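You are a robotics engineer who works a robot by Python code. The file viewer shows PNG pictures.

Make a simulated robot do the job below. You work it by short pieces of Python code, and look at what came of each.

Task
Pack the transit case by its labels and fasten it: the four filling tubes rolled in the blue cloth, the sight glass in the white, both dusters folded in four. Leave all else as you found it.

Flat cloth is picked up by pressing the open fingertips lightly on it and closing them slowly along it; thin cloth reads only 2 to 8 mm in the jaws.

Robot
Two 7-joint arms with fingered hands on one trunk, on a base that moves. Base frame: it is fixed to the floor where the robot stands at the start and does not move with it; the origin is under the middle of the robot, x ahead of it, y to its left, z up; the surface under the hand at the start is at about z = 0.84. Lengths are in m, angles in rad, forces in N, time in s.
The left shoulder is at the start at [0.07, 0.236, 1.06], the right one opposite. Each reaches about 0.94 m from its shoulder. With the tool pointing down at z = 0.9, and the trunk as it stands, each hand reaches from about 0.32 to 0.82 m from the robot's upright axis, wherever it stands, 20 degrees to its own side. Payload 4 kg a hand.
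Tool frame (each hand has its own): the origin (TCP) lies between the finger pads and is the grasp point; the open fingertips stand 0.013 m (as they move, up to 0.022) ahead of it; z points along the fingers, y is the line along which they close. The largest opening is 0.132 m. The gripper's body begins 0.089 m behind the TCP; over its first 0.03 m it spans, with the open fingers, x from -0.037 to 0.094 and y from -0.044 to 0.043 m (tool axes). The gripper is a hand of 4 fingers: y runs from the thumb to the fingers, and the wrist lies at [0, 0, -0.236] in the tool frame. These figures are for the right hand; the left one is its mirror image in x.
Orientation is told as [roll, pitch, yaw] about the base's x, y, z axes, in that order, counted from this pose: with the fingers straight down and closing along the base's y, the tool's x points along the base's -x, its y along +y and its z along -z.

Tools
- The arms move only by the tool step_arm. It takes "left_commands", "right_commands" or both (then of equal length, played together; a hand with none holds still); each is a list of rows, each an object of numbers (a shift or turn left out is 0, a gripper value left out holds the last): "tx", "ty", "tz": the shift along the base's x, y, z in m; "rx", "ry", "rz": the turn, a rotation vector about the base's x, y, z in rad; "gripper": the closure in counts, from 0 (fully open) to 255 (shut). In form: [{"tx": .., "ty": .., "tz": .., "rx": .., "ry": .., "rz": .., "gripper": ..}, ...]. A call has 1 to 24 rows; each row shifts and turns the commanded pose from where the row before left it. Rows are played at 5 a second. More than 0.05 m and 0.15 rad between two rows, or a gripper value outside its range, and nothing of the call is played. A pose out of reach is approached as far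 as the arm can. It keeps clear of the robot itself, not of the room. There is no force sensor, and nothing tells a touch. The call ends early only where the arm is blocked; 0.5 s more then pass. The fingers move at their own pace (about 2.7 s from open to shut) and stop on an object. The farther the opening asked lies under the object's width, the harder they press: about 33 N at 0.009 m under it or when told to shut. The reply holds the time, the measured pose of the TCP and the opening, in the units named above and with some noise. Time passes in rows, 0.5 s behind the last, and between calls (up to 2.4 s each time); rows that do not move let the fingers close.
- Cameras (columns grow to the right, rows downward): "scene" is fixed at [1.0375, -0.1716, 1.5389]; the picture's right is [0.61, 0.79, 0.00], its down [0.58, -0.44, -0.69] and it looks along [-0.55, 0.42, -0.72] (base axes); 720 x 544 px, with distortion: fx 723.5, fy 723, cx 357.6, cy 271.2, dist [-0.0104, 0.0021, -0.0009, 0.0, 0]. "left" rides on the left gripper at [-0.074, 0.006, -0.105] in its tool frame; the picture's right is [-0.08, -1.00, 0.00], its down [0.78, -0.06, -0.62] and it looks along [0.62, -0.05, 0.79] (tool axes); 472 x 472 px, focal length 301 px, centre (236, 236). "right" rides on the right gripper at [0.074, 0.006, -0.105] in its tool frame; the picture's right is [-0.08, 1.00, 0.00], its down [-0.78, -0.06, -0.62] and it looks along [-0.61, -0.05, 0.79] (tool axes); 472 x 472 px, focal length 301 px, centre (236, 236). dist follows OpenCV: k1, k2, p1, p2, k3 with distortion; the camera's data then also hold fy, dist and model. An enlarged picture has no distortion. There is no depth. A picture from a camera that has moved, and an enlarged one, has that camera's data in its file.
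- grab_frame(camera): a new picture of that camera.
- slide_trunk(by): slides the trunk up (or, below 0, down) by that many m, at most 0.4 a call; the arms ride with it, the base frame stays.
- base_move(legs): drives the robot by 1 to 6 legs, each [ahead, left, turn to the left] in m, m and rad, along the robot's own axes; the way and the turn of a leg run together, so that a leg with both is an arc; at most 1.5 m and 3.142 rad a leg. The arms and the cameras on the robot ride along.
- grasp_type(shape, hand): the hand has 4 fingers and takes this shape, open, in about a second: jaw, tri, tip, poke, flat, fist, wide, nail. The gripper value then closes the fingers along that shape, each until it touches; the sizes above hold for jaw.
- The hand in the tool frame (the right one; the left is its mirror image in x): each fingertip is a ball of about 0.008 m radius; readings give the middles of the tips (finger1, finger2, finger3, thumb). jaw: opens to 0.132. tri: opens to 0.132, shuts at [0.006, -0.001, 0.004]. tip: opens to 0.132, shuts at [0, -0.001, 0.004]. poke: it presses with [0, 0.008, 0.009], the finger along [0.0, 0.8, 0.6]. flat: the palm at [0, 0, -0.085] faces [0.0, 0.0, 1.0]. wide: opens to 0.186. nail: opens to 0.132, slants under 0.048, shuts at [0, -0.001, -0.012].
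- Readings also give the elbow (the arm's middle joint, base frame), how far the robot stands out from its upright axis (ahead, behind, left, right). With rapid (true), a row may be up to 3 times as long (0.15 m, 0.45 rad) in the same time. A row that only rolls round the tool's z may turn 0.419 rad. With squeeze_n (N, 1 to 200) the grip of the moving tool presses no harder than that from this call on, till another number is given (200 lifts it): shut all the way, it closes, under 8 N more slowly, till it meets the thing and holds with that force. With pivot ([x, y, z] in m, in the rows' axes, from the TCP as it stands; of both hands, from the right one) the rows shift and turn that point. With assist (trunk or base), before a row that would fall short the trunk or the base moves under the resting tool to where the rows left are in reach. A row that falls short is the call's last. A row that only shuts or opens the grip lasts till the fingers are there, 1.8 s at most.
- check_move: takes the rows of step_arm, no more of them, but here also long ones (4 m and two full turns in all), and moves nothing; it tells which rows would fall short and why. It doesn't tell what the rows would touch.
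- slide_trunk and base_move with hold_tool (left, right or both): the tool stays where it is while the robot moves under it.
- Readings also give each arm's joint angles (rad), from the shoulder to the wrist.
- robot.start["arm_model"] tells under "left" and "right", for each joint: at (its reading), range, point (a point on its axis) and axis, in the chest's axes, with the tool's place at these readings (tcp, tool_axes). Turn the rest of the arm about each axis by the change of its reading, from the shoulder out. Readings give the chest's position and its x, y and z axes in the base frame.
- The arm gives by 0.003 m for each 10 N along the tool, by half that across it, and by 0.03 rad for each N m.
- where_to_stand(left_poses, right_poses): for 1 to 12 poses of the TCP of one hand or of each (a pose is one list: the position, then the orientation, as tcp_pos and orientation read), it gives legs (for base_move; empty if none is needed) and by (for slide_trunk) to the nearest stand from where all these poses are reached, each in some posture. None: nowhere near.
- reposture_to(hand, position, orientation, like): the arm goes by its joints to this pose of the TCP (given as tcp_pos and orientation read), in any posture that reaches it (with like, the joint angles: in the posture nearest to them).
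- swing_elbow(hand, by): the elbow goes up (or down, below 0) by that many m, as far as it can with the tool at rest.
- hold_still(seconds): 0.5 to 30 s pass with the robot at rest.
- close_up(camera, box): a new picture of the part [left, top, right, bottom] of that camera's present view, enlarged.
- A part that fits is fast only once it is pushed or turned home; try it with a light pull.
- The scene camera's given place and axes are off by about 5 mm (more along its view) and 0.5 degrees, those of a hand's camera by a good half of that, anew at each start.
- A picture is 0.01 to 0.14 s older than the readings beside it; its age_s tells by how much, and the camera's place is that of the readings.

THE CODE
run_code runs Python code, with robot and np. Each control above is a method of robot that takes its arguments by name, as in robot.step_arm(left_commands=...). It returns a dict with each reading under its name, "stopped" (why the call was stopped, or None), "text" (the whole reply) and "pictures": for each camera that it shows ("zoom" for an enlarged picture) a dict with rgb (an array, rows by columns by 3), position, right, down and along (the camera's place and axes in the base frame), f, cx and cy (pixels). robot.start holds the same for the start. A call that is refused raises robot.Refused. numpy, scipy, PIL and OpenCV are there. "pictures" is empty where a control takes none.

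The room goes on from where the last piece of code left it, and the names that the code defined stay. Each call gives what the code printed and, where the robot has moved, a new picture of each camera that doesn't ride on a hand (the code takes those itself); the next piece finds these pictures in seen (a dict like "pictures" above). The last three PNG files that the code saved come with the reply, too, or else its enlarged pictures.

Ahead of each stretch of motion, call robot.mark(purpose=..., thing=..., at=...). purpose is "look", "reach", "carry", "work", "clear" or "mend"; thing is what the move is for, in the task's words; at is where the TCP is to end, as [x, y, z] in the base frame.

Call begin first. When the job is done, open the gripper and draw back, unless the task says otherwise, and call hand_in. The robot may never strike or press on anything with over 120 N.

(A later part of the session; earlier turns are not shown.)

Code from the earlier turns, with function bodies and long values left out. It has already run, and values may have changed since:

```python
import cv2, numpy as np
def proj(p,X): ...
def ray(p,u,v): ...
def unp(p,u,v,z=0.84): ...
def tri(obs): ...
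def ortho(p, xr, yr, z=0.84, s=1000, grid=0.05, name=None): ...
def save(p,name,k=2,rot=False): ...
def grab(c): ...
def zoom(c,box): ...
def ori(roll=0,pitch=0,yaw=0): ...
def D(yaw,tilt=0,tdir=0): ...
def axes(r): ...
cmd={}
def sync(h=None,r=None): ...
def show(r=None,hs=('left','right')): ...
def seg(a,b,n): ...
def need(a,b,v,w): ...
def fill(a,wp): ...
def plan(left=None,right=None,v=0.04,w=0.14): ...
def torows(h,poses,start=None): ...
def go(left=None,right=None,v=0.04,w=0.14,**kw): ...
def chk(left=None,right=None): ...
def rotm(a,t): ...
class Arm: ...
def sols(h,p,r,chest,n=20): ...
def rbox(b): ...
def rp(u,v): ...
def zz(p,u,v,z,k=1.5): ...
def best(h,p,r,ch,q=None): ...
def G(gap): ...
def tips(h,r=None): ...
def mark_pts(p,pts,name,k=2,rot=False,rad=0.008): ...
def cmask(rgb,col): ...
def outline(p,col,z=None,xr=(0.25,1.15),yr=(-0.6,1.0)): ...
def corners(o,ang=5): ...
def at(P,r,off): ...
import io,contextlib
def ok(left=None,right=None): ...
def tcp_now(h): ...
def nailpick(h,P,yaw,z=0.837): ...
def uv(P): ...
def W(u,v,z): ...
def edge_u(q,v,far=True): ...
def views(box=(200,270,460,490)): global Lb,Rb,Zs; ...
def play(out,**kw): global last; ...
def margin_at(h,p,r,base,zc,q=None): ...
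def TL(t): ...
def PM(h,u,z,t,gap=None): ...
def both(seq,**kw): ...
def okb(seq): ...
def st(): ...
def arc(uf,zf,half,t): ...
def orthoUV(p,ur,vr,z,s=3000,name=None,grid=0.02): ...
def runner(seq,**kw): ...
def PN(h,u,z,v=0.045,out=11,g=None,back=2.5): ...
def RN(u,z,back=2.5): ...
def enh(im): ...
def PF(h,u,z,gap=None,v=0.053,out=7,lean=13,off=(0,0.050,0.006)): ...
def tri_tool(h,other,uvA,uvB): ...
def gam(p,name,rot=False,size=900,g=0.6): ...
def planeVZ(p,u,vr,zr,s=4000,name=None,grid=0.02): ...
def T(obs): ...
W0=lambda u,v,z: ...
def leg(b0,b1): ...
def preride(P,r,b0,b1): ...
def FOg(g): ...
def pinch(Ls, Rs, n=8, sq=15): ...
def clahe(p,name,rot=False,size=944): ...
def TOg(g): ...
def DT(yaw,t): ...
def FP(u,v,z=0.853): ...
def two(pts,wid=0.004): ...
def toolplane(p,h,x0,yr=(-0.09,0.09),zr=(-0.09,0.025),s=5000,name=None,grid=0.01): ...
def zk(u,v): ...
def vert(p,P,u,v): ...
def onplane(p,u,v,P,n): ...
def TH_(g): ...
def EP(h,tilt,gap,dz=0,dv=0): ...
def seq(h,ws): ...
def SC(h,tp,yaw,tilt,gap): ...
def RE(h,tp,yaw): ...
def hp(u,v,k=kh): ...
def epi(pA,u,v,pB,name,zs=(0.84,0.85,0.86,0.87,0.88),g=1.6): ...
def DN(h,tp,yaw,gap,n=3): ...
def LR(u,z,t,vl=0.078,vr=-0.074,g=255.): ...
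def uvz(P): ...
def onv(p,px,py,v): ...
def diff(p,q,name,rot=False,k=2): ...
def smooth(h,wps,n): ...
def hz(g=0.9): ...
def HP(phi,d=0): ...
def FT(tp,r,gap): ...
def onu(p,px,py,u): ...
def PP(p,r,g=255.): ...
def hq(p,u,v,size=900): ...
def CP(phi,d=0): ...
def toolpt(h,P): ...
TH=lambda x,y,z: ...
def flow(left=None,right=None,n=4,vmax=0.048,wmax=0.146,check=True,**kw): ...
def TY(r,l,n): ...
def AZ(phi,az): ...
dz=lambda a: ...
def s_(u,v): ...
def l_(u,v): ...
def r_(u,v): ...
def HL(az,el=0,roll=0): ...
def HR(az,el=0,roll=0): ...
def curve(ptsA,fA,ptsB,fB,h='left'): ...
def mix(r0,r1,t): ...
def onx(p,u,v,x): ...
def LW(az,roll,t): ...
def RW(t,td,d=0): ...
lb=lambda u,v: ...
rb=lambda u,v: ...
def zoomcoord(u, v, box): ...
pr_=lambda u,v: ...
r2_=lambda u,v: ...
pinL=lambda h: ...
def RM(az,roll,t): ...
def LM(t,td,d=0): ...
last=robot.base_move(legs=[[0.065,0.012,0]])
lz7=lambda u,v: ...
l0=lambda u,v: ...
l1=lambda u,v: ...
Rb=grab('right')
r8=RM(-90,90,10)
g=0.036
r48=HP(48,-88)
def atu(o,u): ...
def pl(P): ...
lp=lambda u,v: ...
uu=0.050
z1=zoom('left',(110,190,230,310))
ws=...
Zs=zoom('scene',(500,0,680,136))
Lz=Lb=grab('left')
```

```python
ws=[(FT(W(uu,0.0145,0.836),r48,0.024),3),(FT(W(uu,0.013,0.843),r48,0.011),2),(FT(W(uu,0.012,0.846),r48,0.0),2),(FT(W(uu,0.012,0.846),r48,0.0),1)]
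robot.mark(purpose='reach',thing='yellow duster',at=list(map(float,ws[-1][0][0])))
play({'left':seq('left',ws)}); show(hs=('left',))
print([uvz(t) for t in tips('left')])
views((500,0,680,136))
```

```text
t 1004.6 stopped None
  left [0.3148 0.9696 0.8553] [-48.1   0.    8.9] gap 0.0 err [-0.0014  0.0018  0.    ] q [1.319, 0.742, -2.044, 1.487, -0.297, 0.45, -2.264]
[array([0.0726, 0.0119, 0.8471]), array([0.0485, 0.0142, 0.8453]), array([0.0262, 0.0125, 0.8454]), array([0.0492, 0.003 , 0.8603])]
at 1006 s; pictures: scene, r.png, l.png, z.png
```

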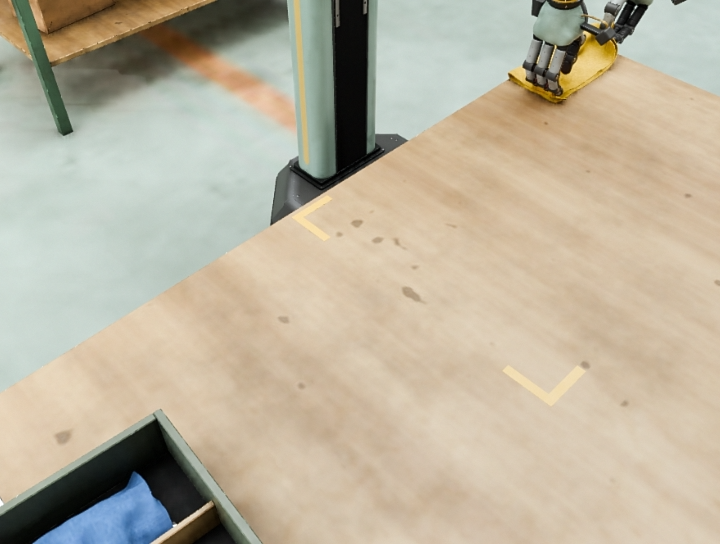

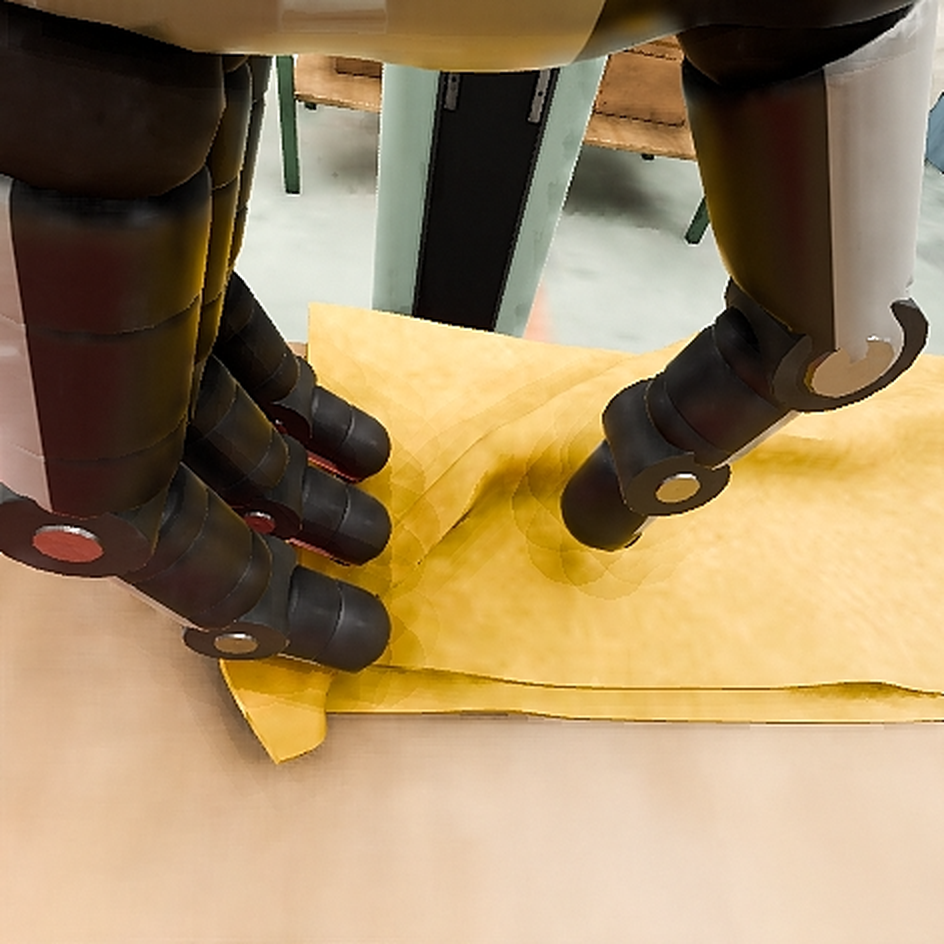

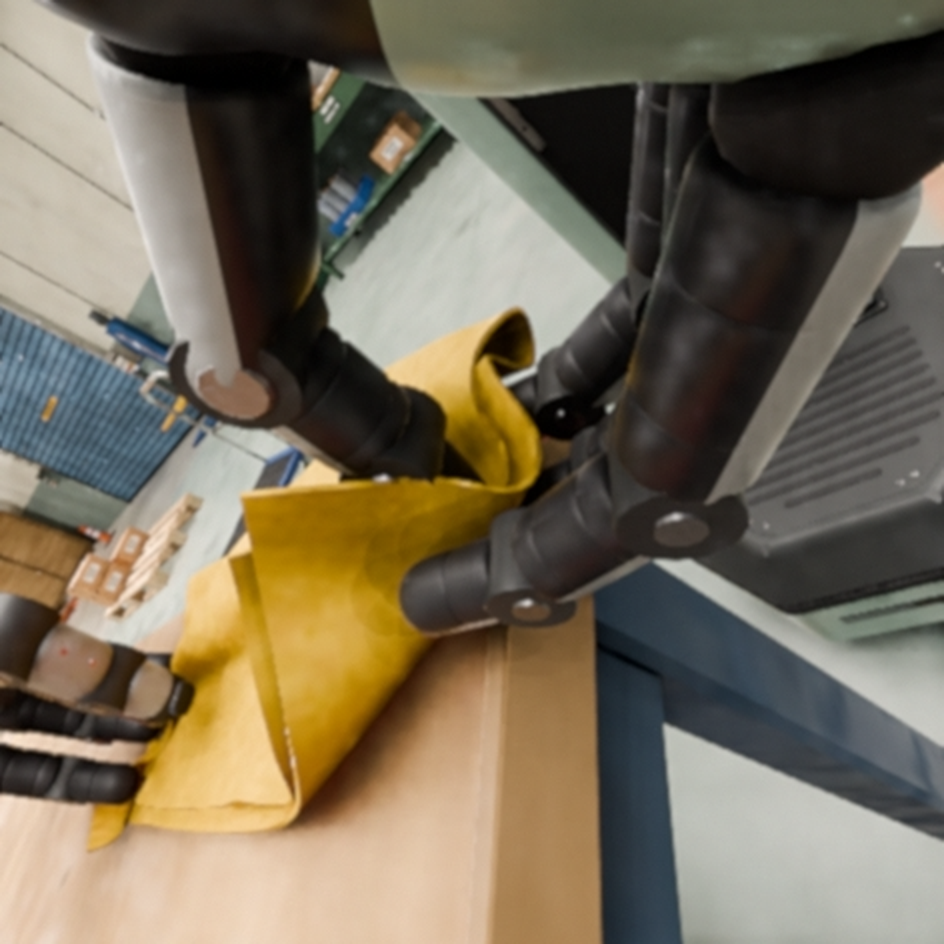

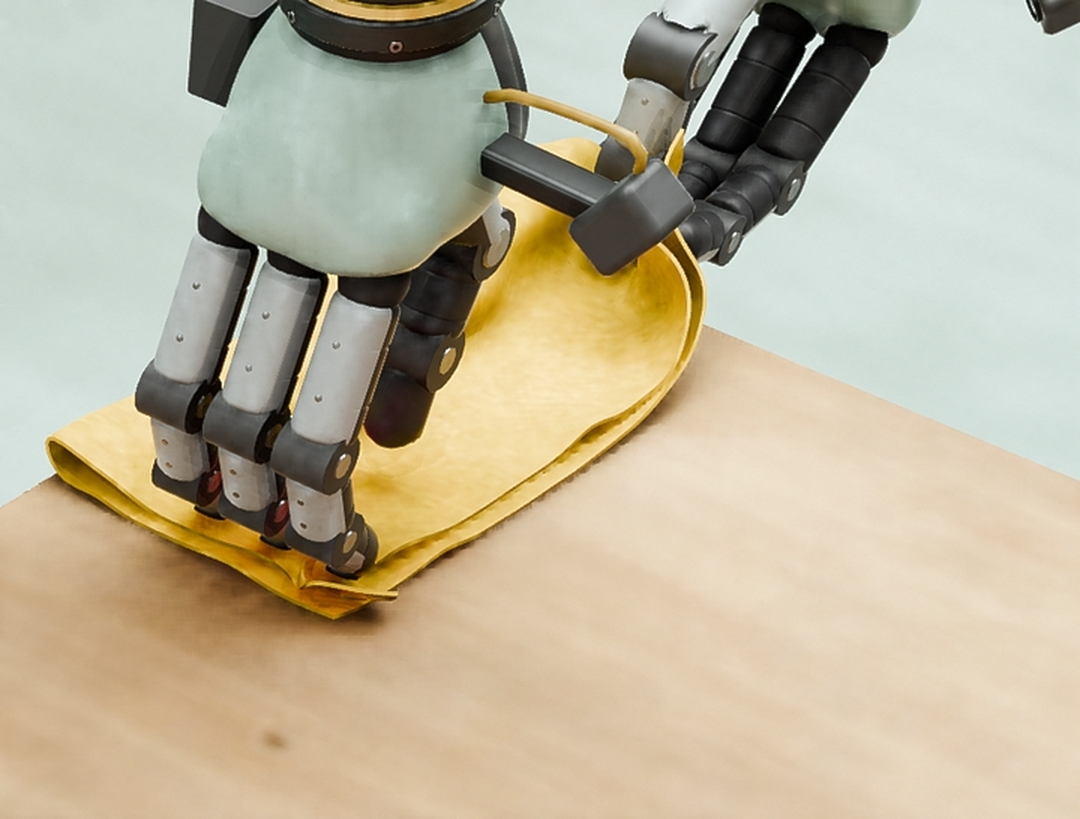

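```python
print({k:last[k] for k in last if 'base' in k or 'chest' in k})
uc=0.024
Lw=[PP(W(uc,0.008,0.853),r48),PP(W(uc,0.0,0.885),HP(38,-88)),PP(W(uc,-0.036,0.92),HP(20,-88)),PP(W(uc,-0.10,0.92),HP(0,-88)),PP(W(uc,-0.145,0.89),HP(-14,-86)),PP(W(uc,-0.16,0.868),HP(-20,-86))]
Rw=[FT(W(0.044,-0.202,0.8495),r8,g),FT(W(0.044,-0.22,0.89),r8,g),FT(W(0.04,-0.32,0.93),RM(-90,90,30),g),FT(W(0.04,-0.40,0.93),RM(-90,90,40),g)]
Rw+= [Rw[-1]]*2
chk(Lw,Rw)
bx=np.r_[np.array(last['base_pos'])[:2],0] if 'base_pos' in last else None
print(last.keys())
```

```text
{'chest position': [-0.2004, 0.812, 1.3343], 'chest axes': [[0.992, 0.1261, -0.0037], [-0.1261, 0.992, -0.0011], [0.0036, 0.0015, 1.0]]}
left hand would fall short: row 6 (row 6: joint 2, 5 at its end (1 is at the shoulder); short by 0.018 m and 0.07 rad; no clear posture reaches the last pose from here; it does with the base 0.071 m ahead and -0.071 to the left; it does with the tool turned by [0.052, -0.244, -0.087] rad about the base axes; with assist the robot looks for a place from which the rows are in reach)
left fingertips at the last pose, as now bent (base frame): [[0.337, 0.793, 0.867], [0.31, 0.81, 0.87], [0.29, 0.791, 0.87], [0.313, 0.793, 0.868]]
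right fingertips at the last pose, as now bent (base frame): [[0.381, 0.563, 0.93], [0.358, 0.56, 0.93], [0.336, 0.557, 0.93], [0.353, 0.6, 0.967]]
dict_keys(['stopped', 'text', 'clock', 'left_tcp_pos', 'left_orientation', 'left_finger_gap', 'left_shape', 'left_fingertips', 'left_joint angles', 'left_elbow', 'right_tcp_pos', 'right_orientation', 'right_finger_gap', 'right_shape', 'right_fingertips', 'right_joint angles', 'right_elbow', "left joints allow a turn about the tool's z of", 'trunk travel left (down, up)', 'robot x, y, heading', 'stands out', 'chest position', 'chest axes', 'pictures'])
at 1007 s; pictures: scene
```

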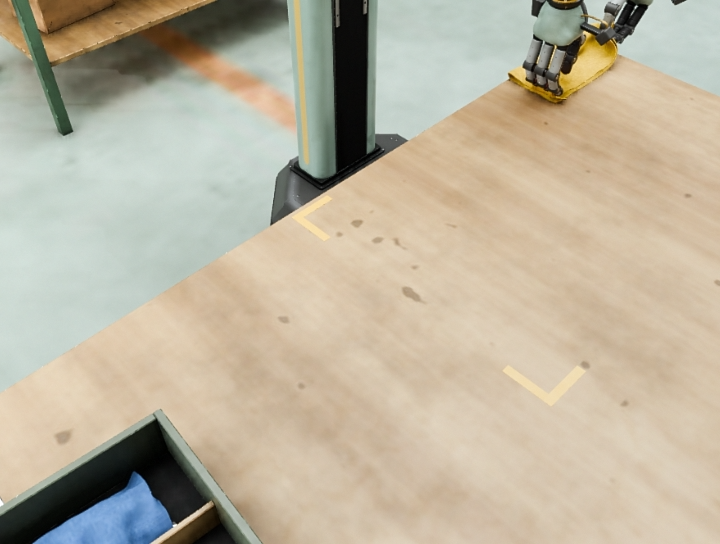

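```python
uc=0.0245
p0=uvz(cmd['left'][0]+axes(r48)@np.array([0,0,0.004])); print(p0)
robot.mark(purpose='work',thing='yellow duster',at=list(map(float,PP(W(uc,-0.036,0.92),HP(20,-88))[0])))
L=[(PP(W(uc,p0[1]+0.001,0.854),r48),5)]
Rr=[(FT(W(0.069-0.027,-0.202,0.8495),r8,g),5)]
play({'left':seq('left',L),'right':seq('right',Rr)}); show()
views((490,0,670,136))
```

```text
[0.0502 0.0074 0.8526]
t 1008.8 stopped None
  left [0.2903 0.9676 0.8579] [-48.3   0.    9.1] gap 0.0 err [-0.0004  0.002   0.0012] q [1.342, 0.789, -2.086, 1.593, -0.265, 0.394, -2.253]
  right [0.3336 0.7826 0.8611] [  -9.8    0.5 -172.6] gap 0.0375 err [0.0018 0.002  0.0022] q [1.587, 0.424, -2.136, 1.593, -0.848, 0.059, -1.974]
at 1009 s; pictures: scene, r.png, l.png, z.png
```

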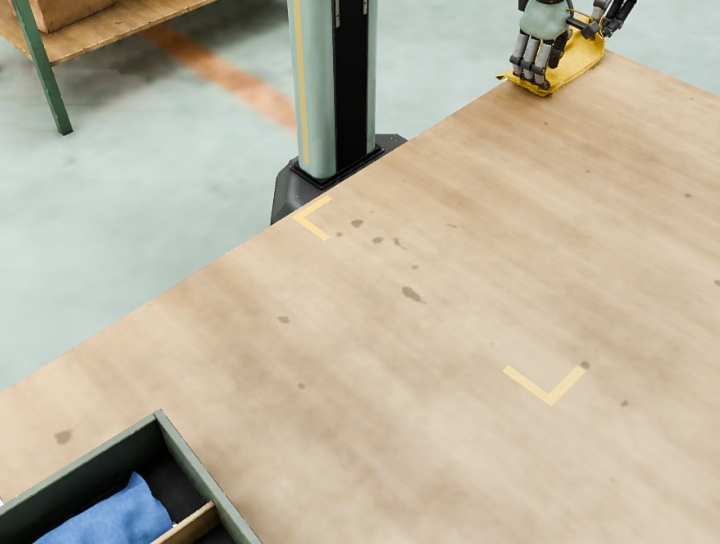

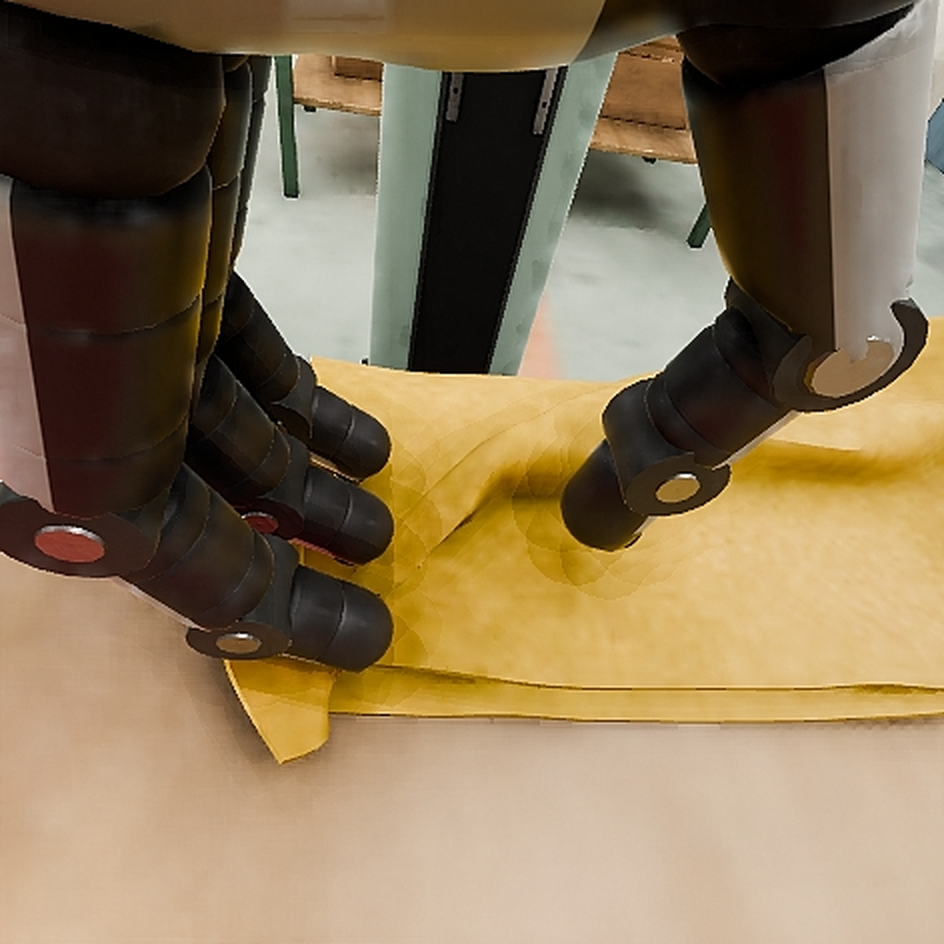

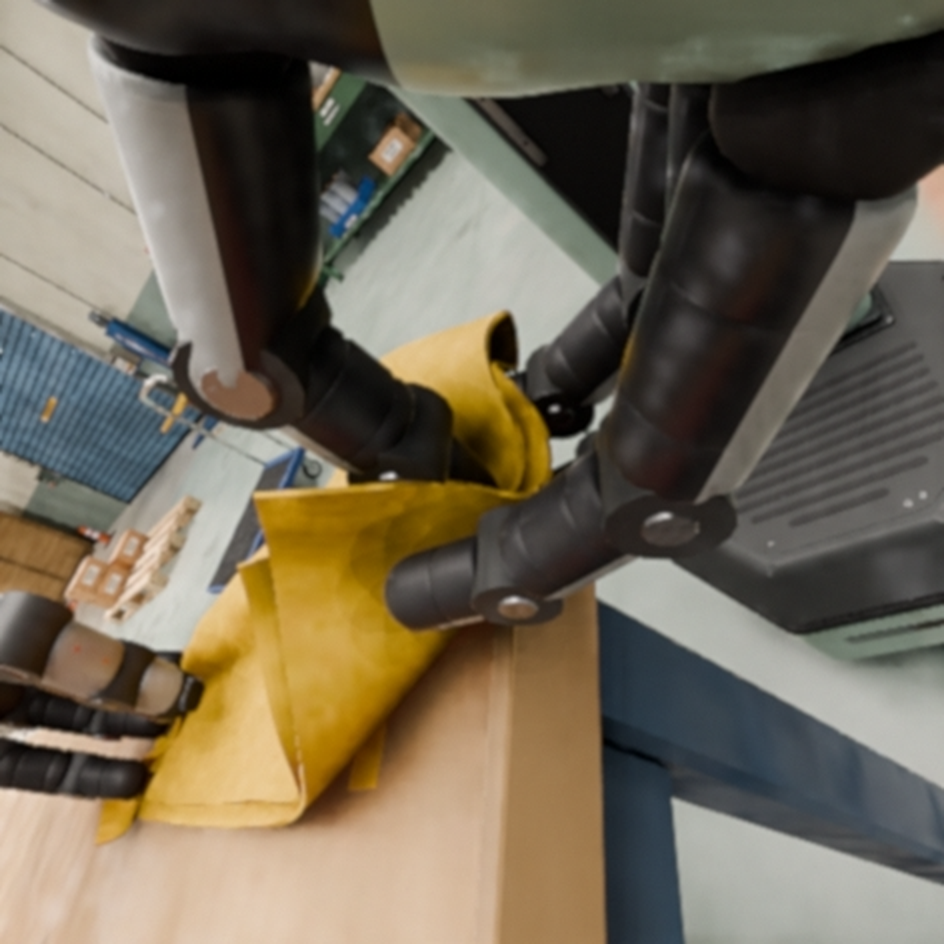

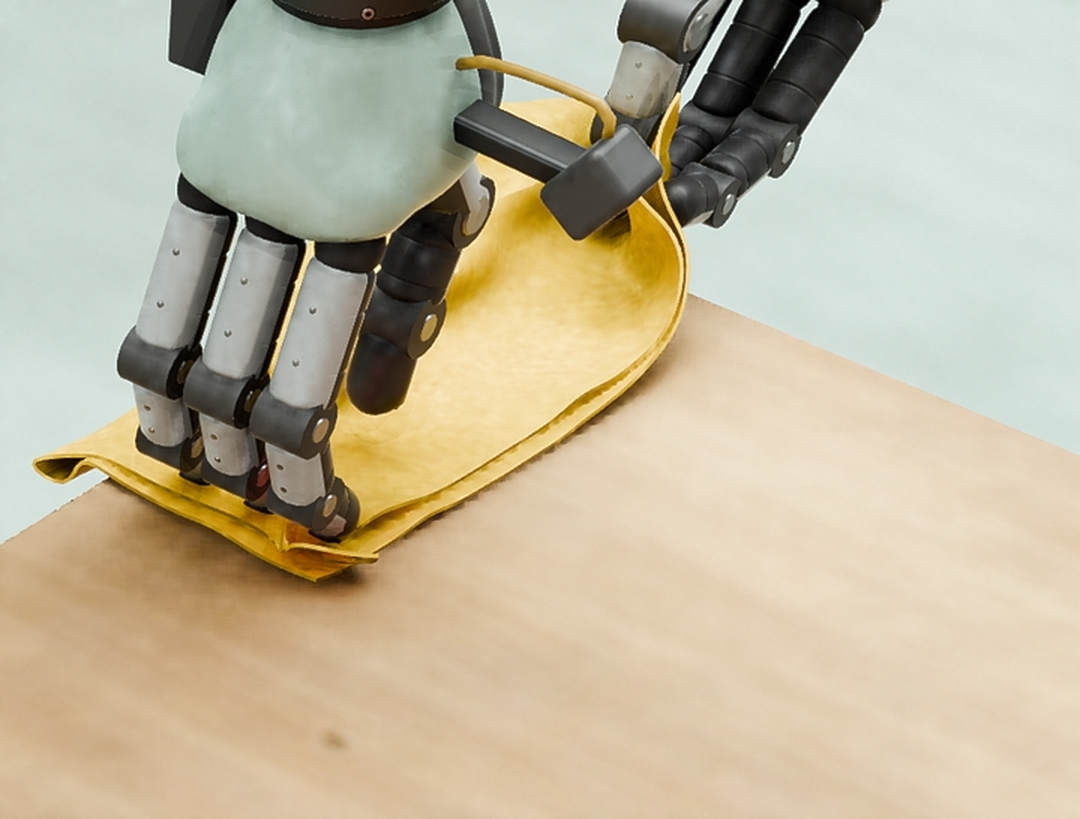

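```python
robot.mark(purpose='work',thing='yellow duster',at=list(map(float,PP(W(uc,-0.15,0.90),HP(-10,-88))[0])))
L=[(PP(W(uc,0.006,0.864),HP(46,-88)),2),(PP(W(uc,0.0,0.885),HP(38,-88)),2),(PP(W(uc,-0.030,0.918),HP(18,-88)),4)]
Rr=[(FT(W(0.043,-0.205,0.872),r8,g),2),(FT(W(0.043,-0.235,0.90),RM(-90,90,22),g),2),(FT(W(0.04,-0.275,0.915),RM(-90,90,40),g),4)]
print(ok([w for w,n in L],[w for w,n in Rr]))
play({'left':seq('left',L),'right':seq('right',Rr)}); show()
print(last['robot x, y, heading'])
views((490,0,670,136))
```

```text
True
t 1011.1 stopped None
  left [0.2963 0.9247 0.923 ] [-18.3  -0.2   9.4] gap 0.0 err [ 0.0006 -0.001   0.0012] q [1.66, 0.496, -2.066, 1.763, -0.803, 0.079, -1.85]
  right [0.3393 0.7002 0.9343] [ -39.8    0.1 -172.9] gap 0.038 err [-0.0006  0.0002 -0.0012] q [1.595, 0.944, -2.094, 1.691, -0.567, 0.454, -2.304]
[-0.2029, 0.8088, 0.125]
at 1011 s; pictures: scene, r.png, l.png, z.png
```

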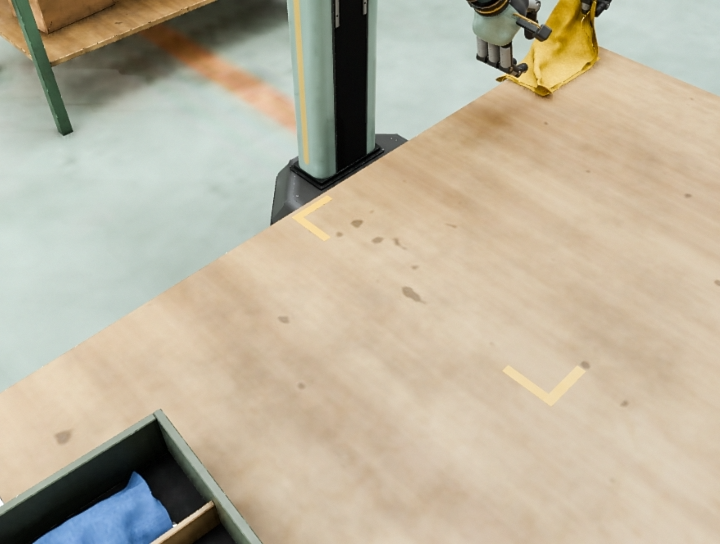

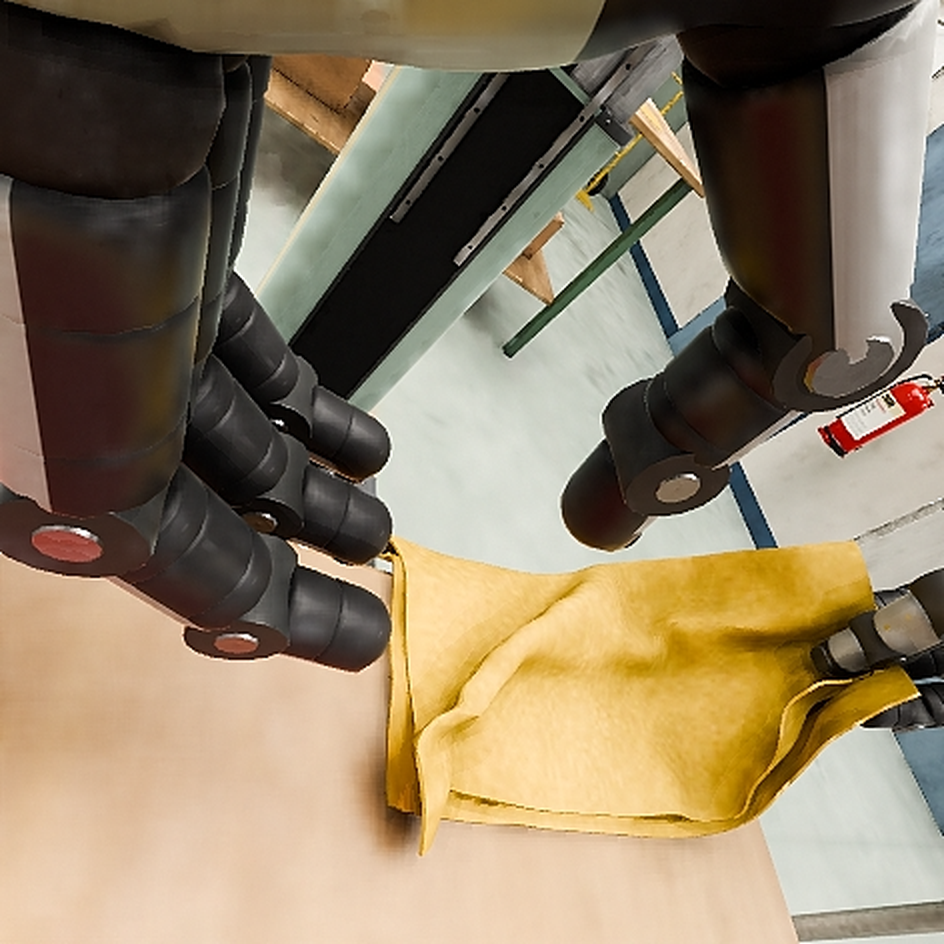

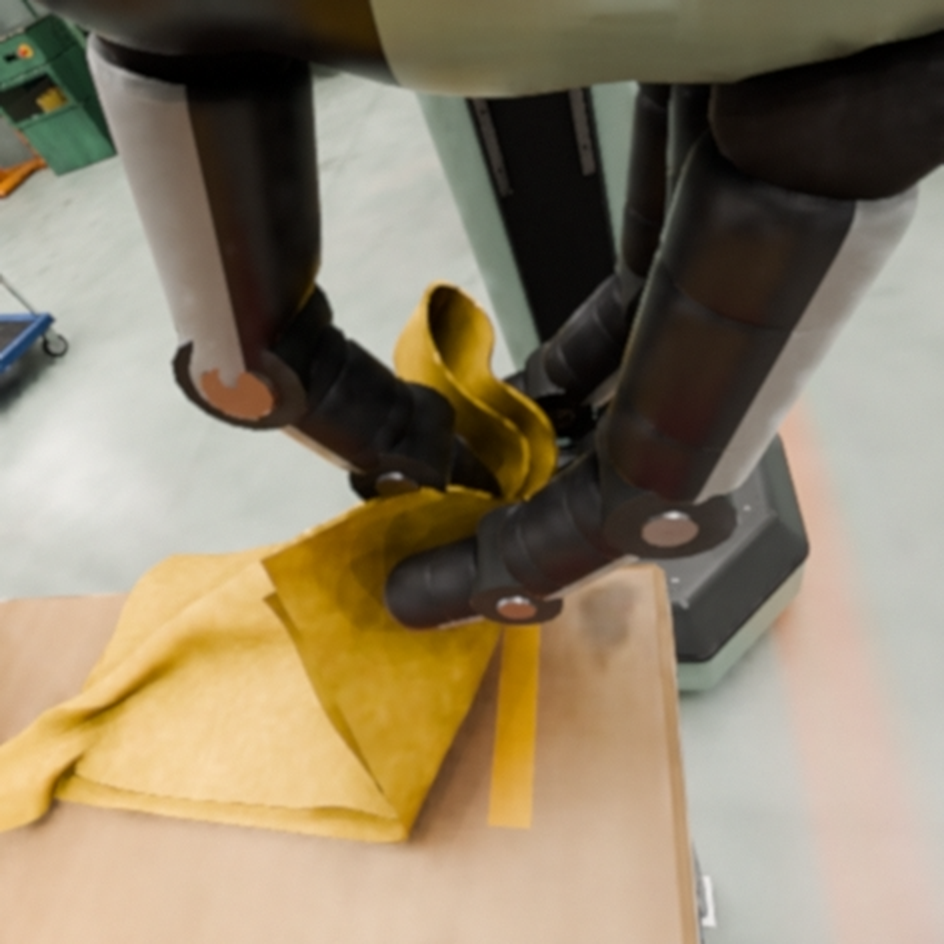

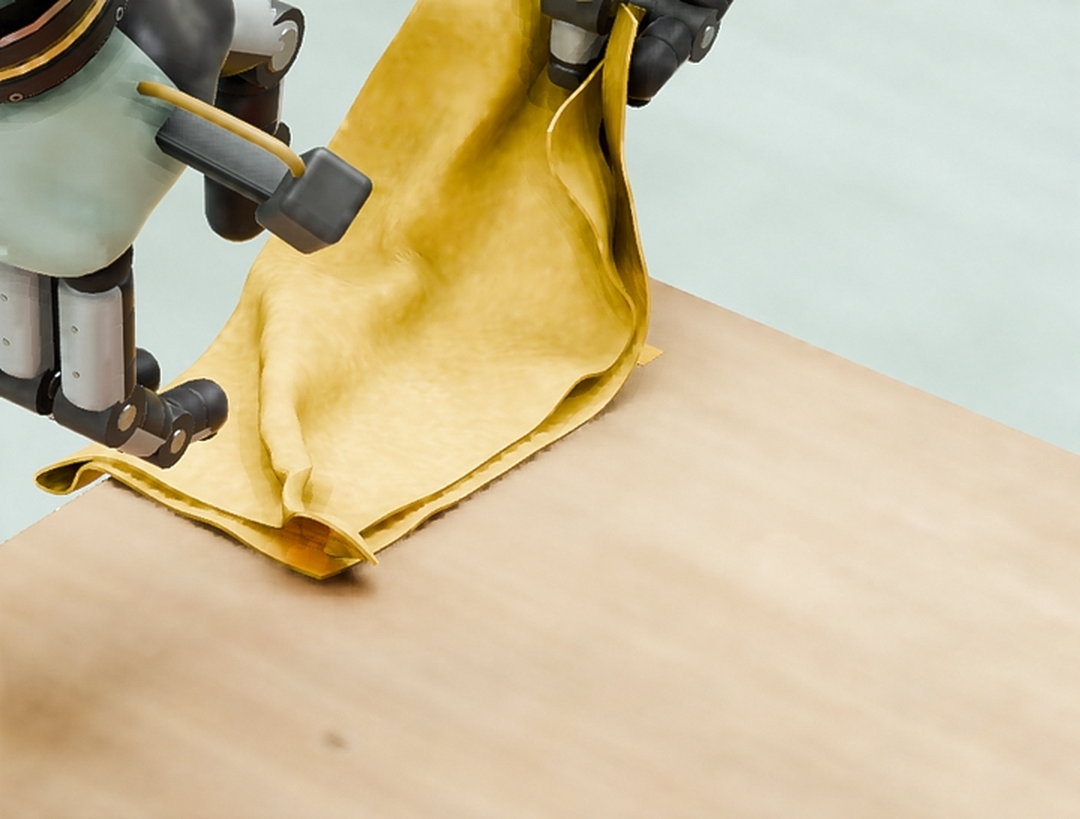

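```python
last=robot.base_move(legs=[[0,-0.11,0]]); sync(); cmd['left'][2]=255.; cmd['right'][2]=G(g)
show(); print(last['robot x, y, heading'], uvz(pinL('left')))
views((490,0,670,136))
```

```text
t 1013.2 stopped None
  left [0.3114 0.8153 0.9202] [-17.9   0.1   9.3] gap 0.0 err [0. 0. 0.] q [1.66, 0.49, -2.066, 1.761, -0.806, 0.079, -1.847]
  right [0.3526 0.5894 0.9343] [ -40.     0.2 -172.9] gap 0.038 err [0. 0. 0.] q [1.595, 0.946, -2.096, 1.691, -0.567, 0.454, -2.306]
[-0.1919, 0.7022, 0.125] [ 0.0262 -0.1415  0.9164]
at 1013 s; pictures: scene, r.png, l.png, z.png
```

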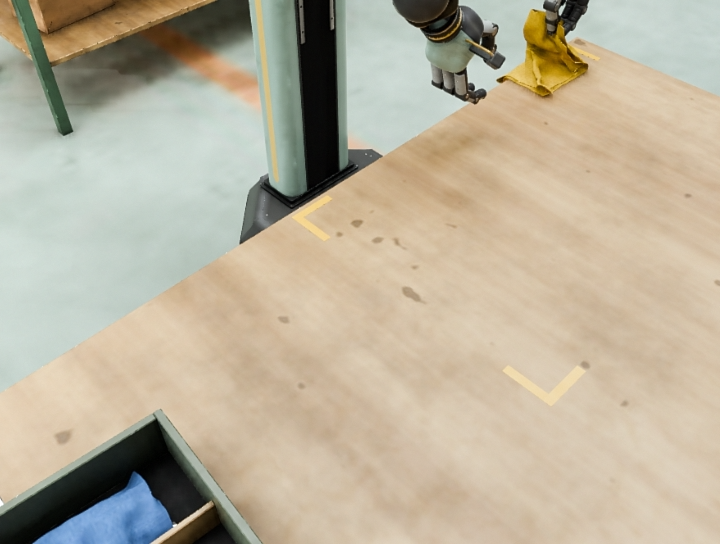

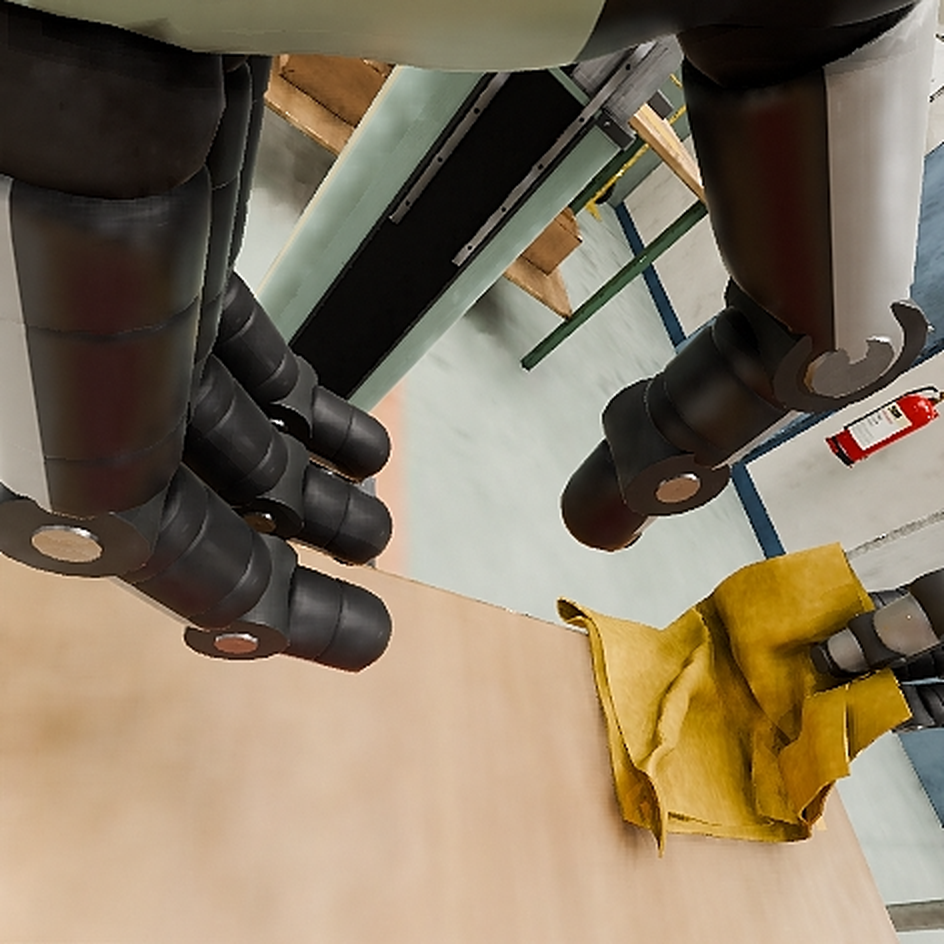

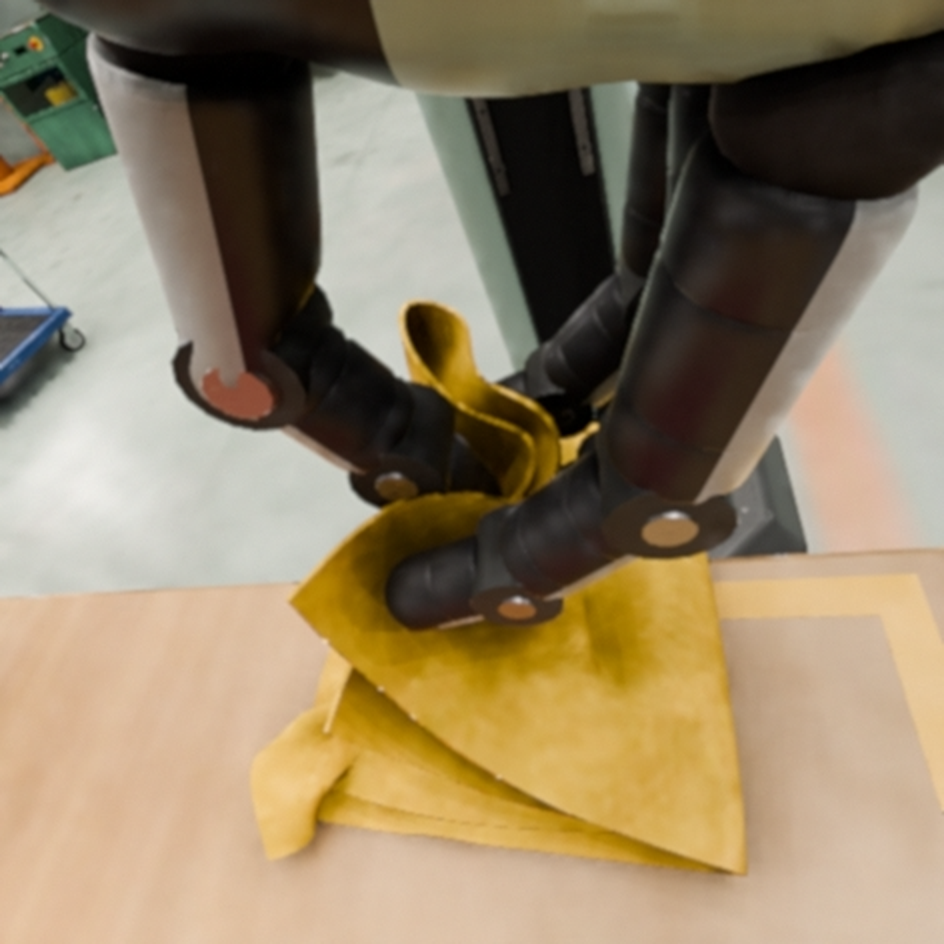

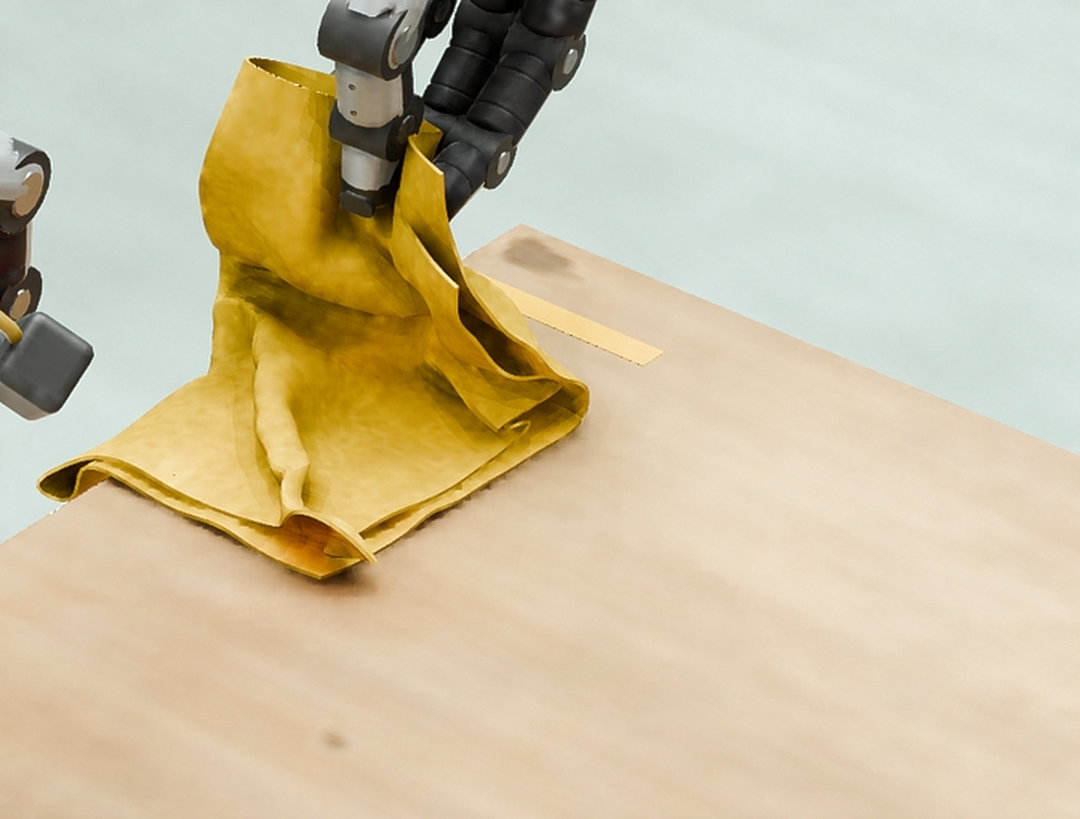

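```python
Lz=Lb;Rz=Rb
T([s_(588,392),l_(746,873)])
for p in [(745,860),(735,720),(712,580)]: print('spine',p,uvz(unp(*l_(*p),0.848)),uvz(unp(*l_(*p),0.855)))
for nm,o in [('bot far-right',s_(322,577)),('bot right mid',s_(200,520)),('bot right near',s_(110,478))]: print(nm,uvz(unp(*o,0.84)))
T([s_(38,485),r_(558,603)])
print('table front edge',[uvz(unp(*l_(*p),0.838)) for p in [(20,597),(280,582),(730,557),(930,548)]],[uvz(unp(*s_(*p),0.838)) for p in [(5,540),(470,255),(520,226)]])
for p in [(330,822),(500,845),(700,869)]: print('far',uvz(unp(*l_(*p),0.84)))
T([s_(441,173),l_(291,601),r_(893,670)])
T([s_(457,285),l_(326,733)])
```

```text
[0.3585 0.8735 0.8477] [ 0.0802 -0.0885] [0.0002 0.0002]
spine (745, 860) [ 0.0779 -0.0882  0.848 ] [ 0.0787 -0.0885  0.855 ]
spine (735, 720) [ 0.0476 -0.086   0.848 ] [ 0.0496 -0.0864  0.855 ]
spine (712, 580) [ 0.008  -0.0867  0.848 ] [ 0.0116 -0.0871  0.855 ]
bot far-right [ 0.0765 -0.2184  0.84  ]
bot right mid [ 0.0335 -0.219   0.84  ]
bot right near [ 0.0009 -0.2195  0.84  ]
[0.2858 0.7171 0.8396] [-0.0115 -0.2346] [0.0023 0.0023]
table front edge [array([-0.0051, -0.3958,  0.838 ]), array([-0.0052, -0.2482,  0.838 ]), array([-0.005, -0.08 ,  0.838]), array([-0.0043, -0.0268,  0.838 ])] [array([-0.002 , -0.2658,  0.838 ]), array([-0.0006, -0.0282,  0.838 ]), array([ 0.0001, -0.001 ,  0.838 ])]
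far [ 0.0767 -0.2001  0.84  ]
far [ 0.0785 -0.1479  0.84  ]
far [ 0.0796 -0.0982  0.84  ]
[0.3383 0.7974 0.9378] [ 0.0506 -0.1614] [0.0044 0.0042 0.0085]
[0.3575 0.7964 0.9089] [ 0.0695 -0.1648] [0. 0.]
at 1013 s; pictures: none, as the robot has not moved
```

```python
uc=0.021
ws=[(PP(W(0.024,-0.152,0.906),HP(5,-88)),3),(PP(W(0.022,-0.163,0.889),HP(-9,-88)),3),(PP(W(uc,-0.166,0.874),HP(-20,-88)),3)]
print(ok([w for w,n in ws]))
robot.mark(purpose='work',thing='yellow duster',at=list(map(float,ws[-1][0][0])))
play({'left':seq('left',ws)}); show(hs=('left',)); print(uvz(pinL('left')))
views((490,0,670,136))
```

```text
True
t 1015.8 stopped None
  left [0.3087 0.7894 0.8782] [19.9 -0.2  9.2] gap 0.0 err [-0.001   0.0016  0.0004] q [1.606, -0.211, -2.231, 1.229, -1.297, 0.211, -1.677]
[ 0.0202 -0.1643  0.8744]
at 1016 s; pictures: scene, r.png, l.png, z.png
```

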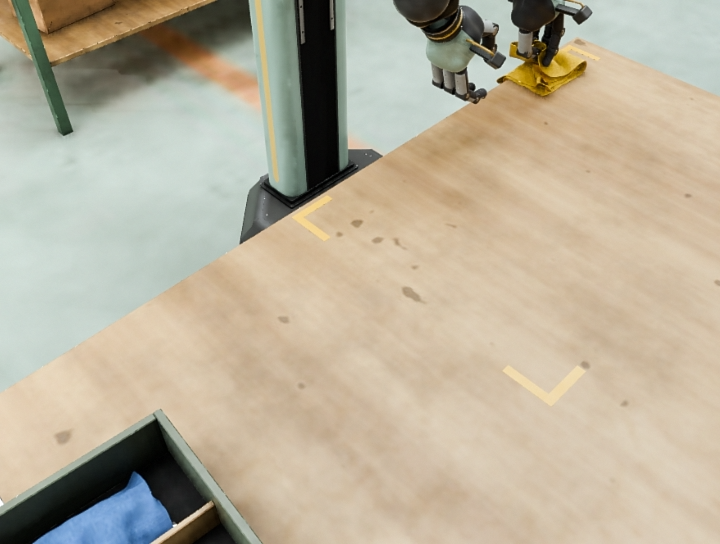

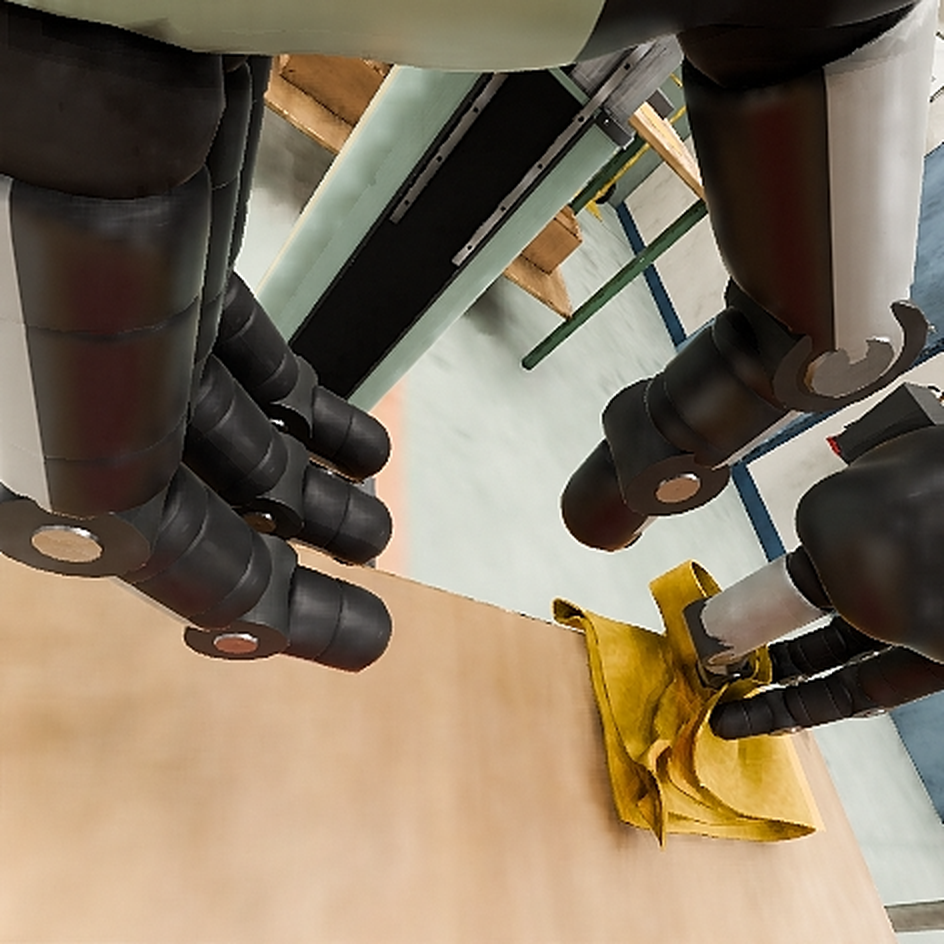

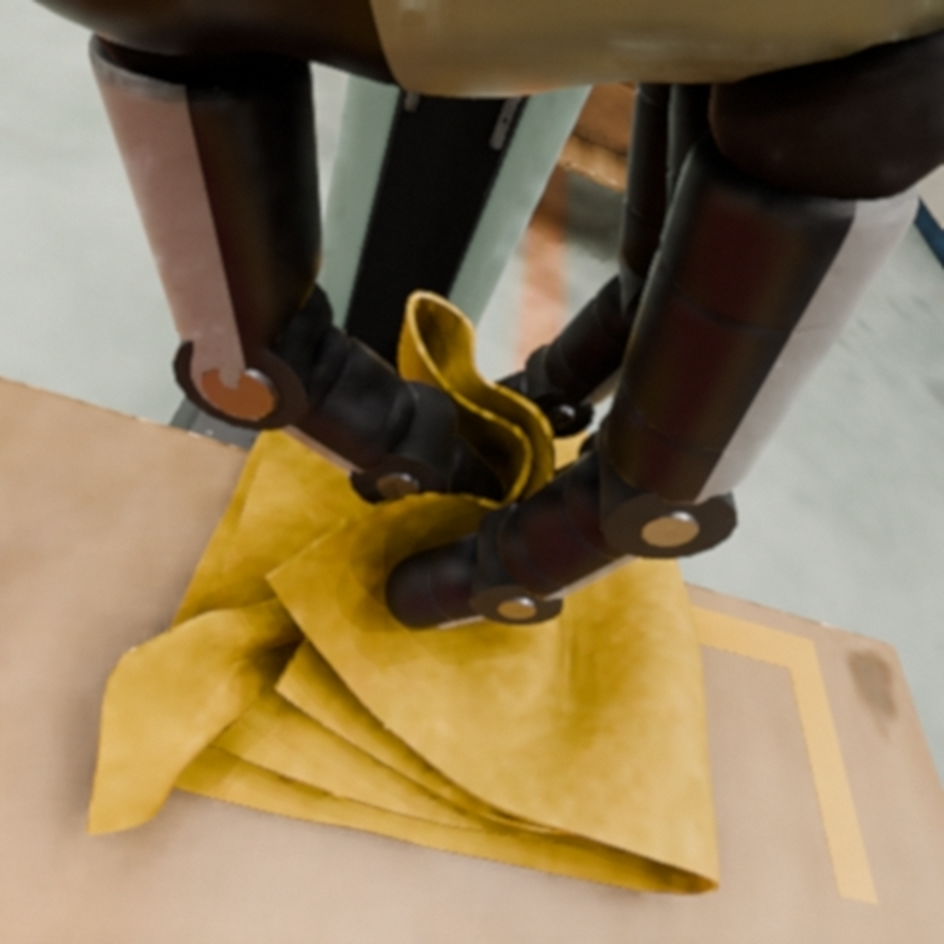

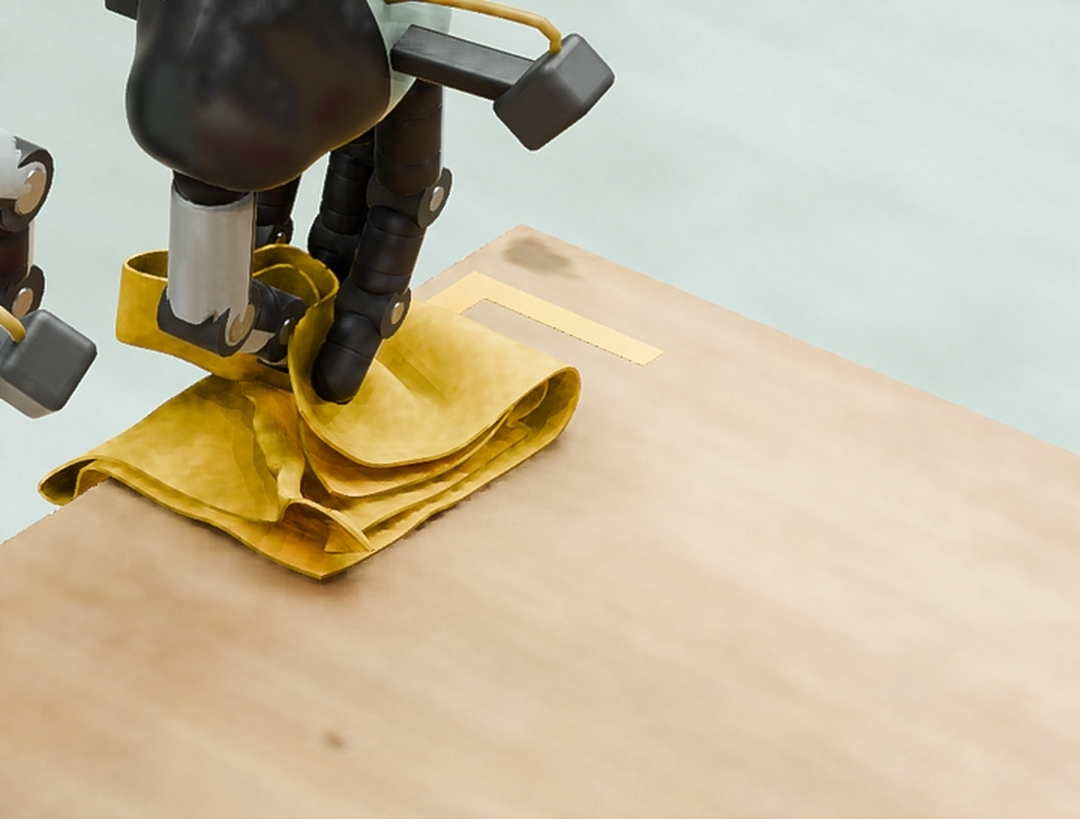

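```python
Lz=Lb;Rz=Rb
sp=T([s_(577,372),l_(717,884),r_(816,830)])
for p in [(717,860),(703,700),(680,570)]: print('spine',p,uvz(unp(*l_(*p),0.855)))
def clen(P): P=np.array(P); return np.linalg.norm(np.diff(P,axis=0),axis=1).sum()
with contextlib.redirect_stdout(io.StringIO()):
    P=curve([(577,372),(548,378),(500,418),(450,455),(390,466),(340,450),(305,420),(292,370)],s_,[(717,884),(660,862),(580,835),(500,812),(440,768),(380,722),(320,652),(267,577)],l_)
for p in P: print(uvz(p))
print(clen(P))
T([s_(291,340),l_(267,577)])
T([s_(124,262),l_(420,292),r_(692,562)])
```

```text
[0.3621 0.8591 0.8646] [ 0.082  -0.1032] [0.0029 0.0025 0.0029]
spine (717, 860) [ 0.0739 -0.0944  0.855 ]
spine (703, 700) [ 0.0404 -0.0929  0.855 ]
spine (680, 570) [ 0.0048 -0.0952  0.855 ]
[ 0.0786 -0.0967  0.8572]
[ 0.0772 -0.1108  0.8604]
[ 0.0737 -0.1281  0.8527]
[ 0.0692 -0.1445  0.8453]
[ 0.0612 -0.1644  0.8466]
[ 0.0536 -0.1822  0.8563]
[ 0.0477 -0.1957  0.8694]
[ 0.0467 -0.1994  0.8838]
0.13002922716071558
[0.3399 0.7591 0.8918] [ 0.0474 -0.1996] [0.007 0.007]
[0.2674 0.7618 0.8902] [-0.0242 -0.1878] [0.0031 0.0007 0.0027]
at 1016 s; pictures: none, as the robot has not moved
```

```python
def TH(tp,r,gap): return (at(np.array(tp),r,[0,-gap/2-0.0095,0.004]),r,G(gap))
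a=PP(W(uc,-0.174,0.872),HP(-20,-88))
th=uvz(a[0]+axes(a[1])@np.array([0,-0.0095,0.004])); print(th)
ws=[(a,2),(TH(W(uc,th[1]-0.004,0.872),HP(-18,-88),0.016),2),(TH(W(uc,th[1]-0.014,0.878),HP(-12,-88),0.030),2),(TH(W(uc,th[1]-0.035,0.888),HP(-6,-88),0.030),3)]
print(ok([w for w,n in ws]))
robot.mark(purpose='clear',thing='yellow duster',at=list(map(float,ws[-1][0][0])))
play({'left':seq('left',ws)}); show(hs=('left',)); print([uvz(t) for t in tips('left')])
views((490,0,670,136))
```

```text
[ 0.0213 -0.1829  0.8688]
True
t 1018.7 stopped None
  left [0.3088 0.7628 0.8941] [ 6.  -0.3  9.1] gap 0.0301 err [-0.0034  0.0015 -0.0004] q [1.646, -0.019, -2.108, 1.44, -1.147, 0.127, -1.644]
[array([ 0.039 , -0.1677,  0.8916]), array([ 0.0169, -0.1687,  0.8915]), array([-0.0077, -0.1692,  0.8913]), array([ 0.0175, -0.2147,  0.8874])]
at 1019 s; pictures: scene, r.png, l.png, z.png
```

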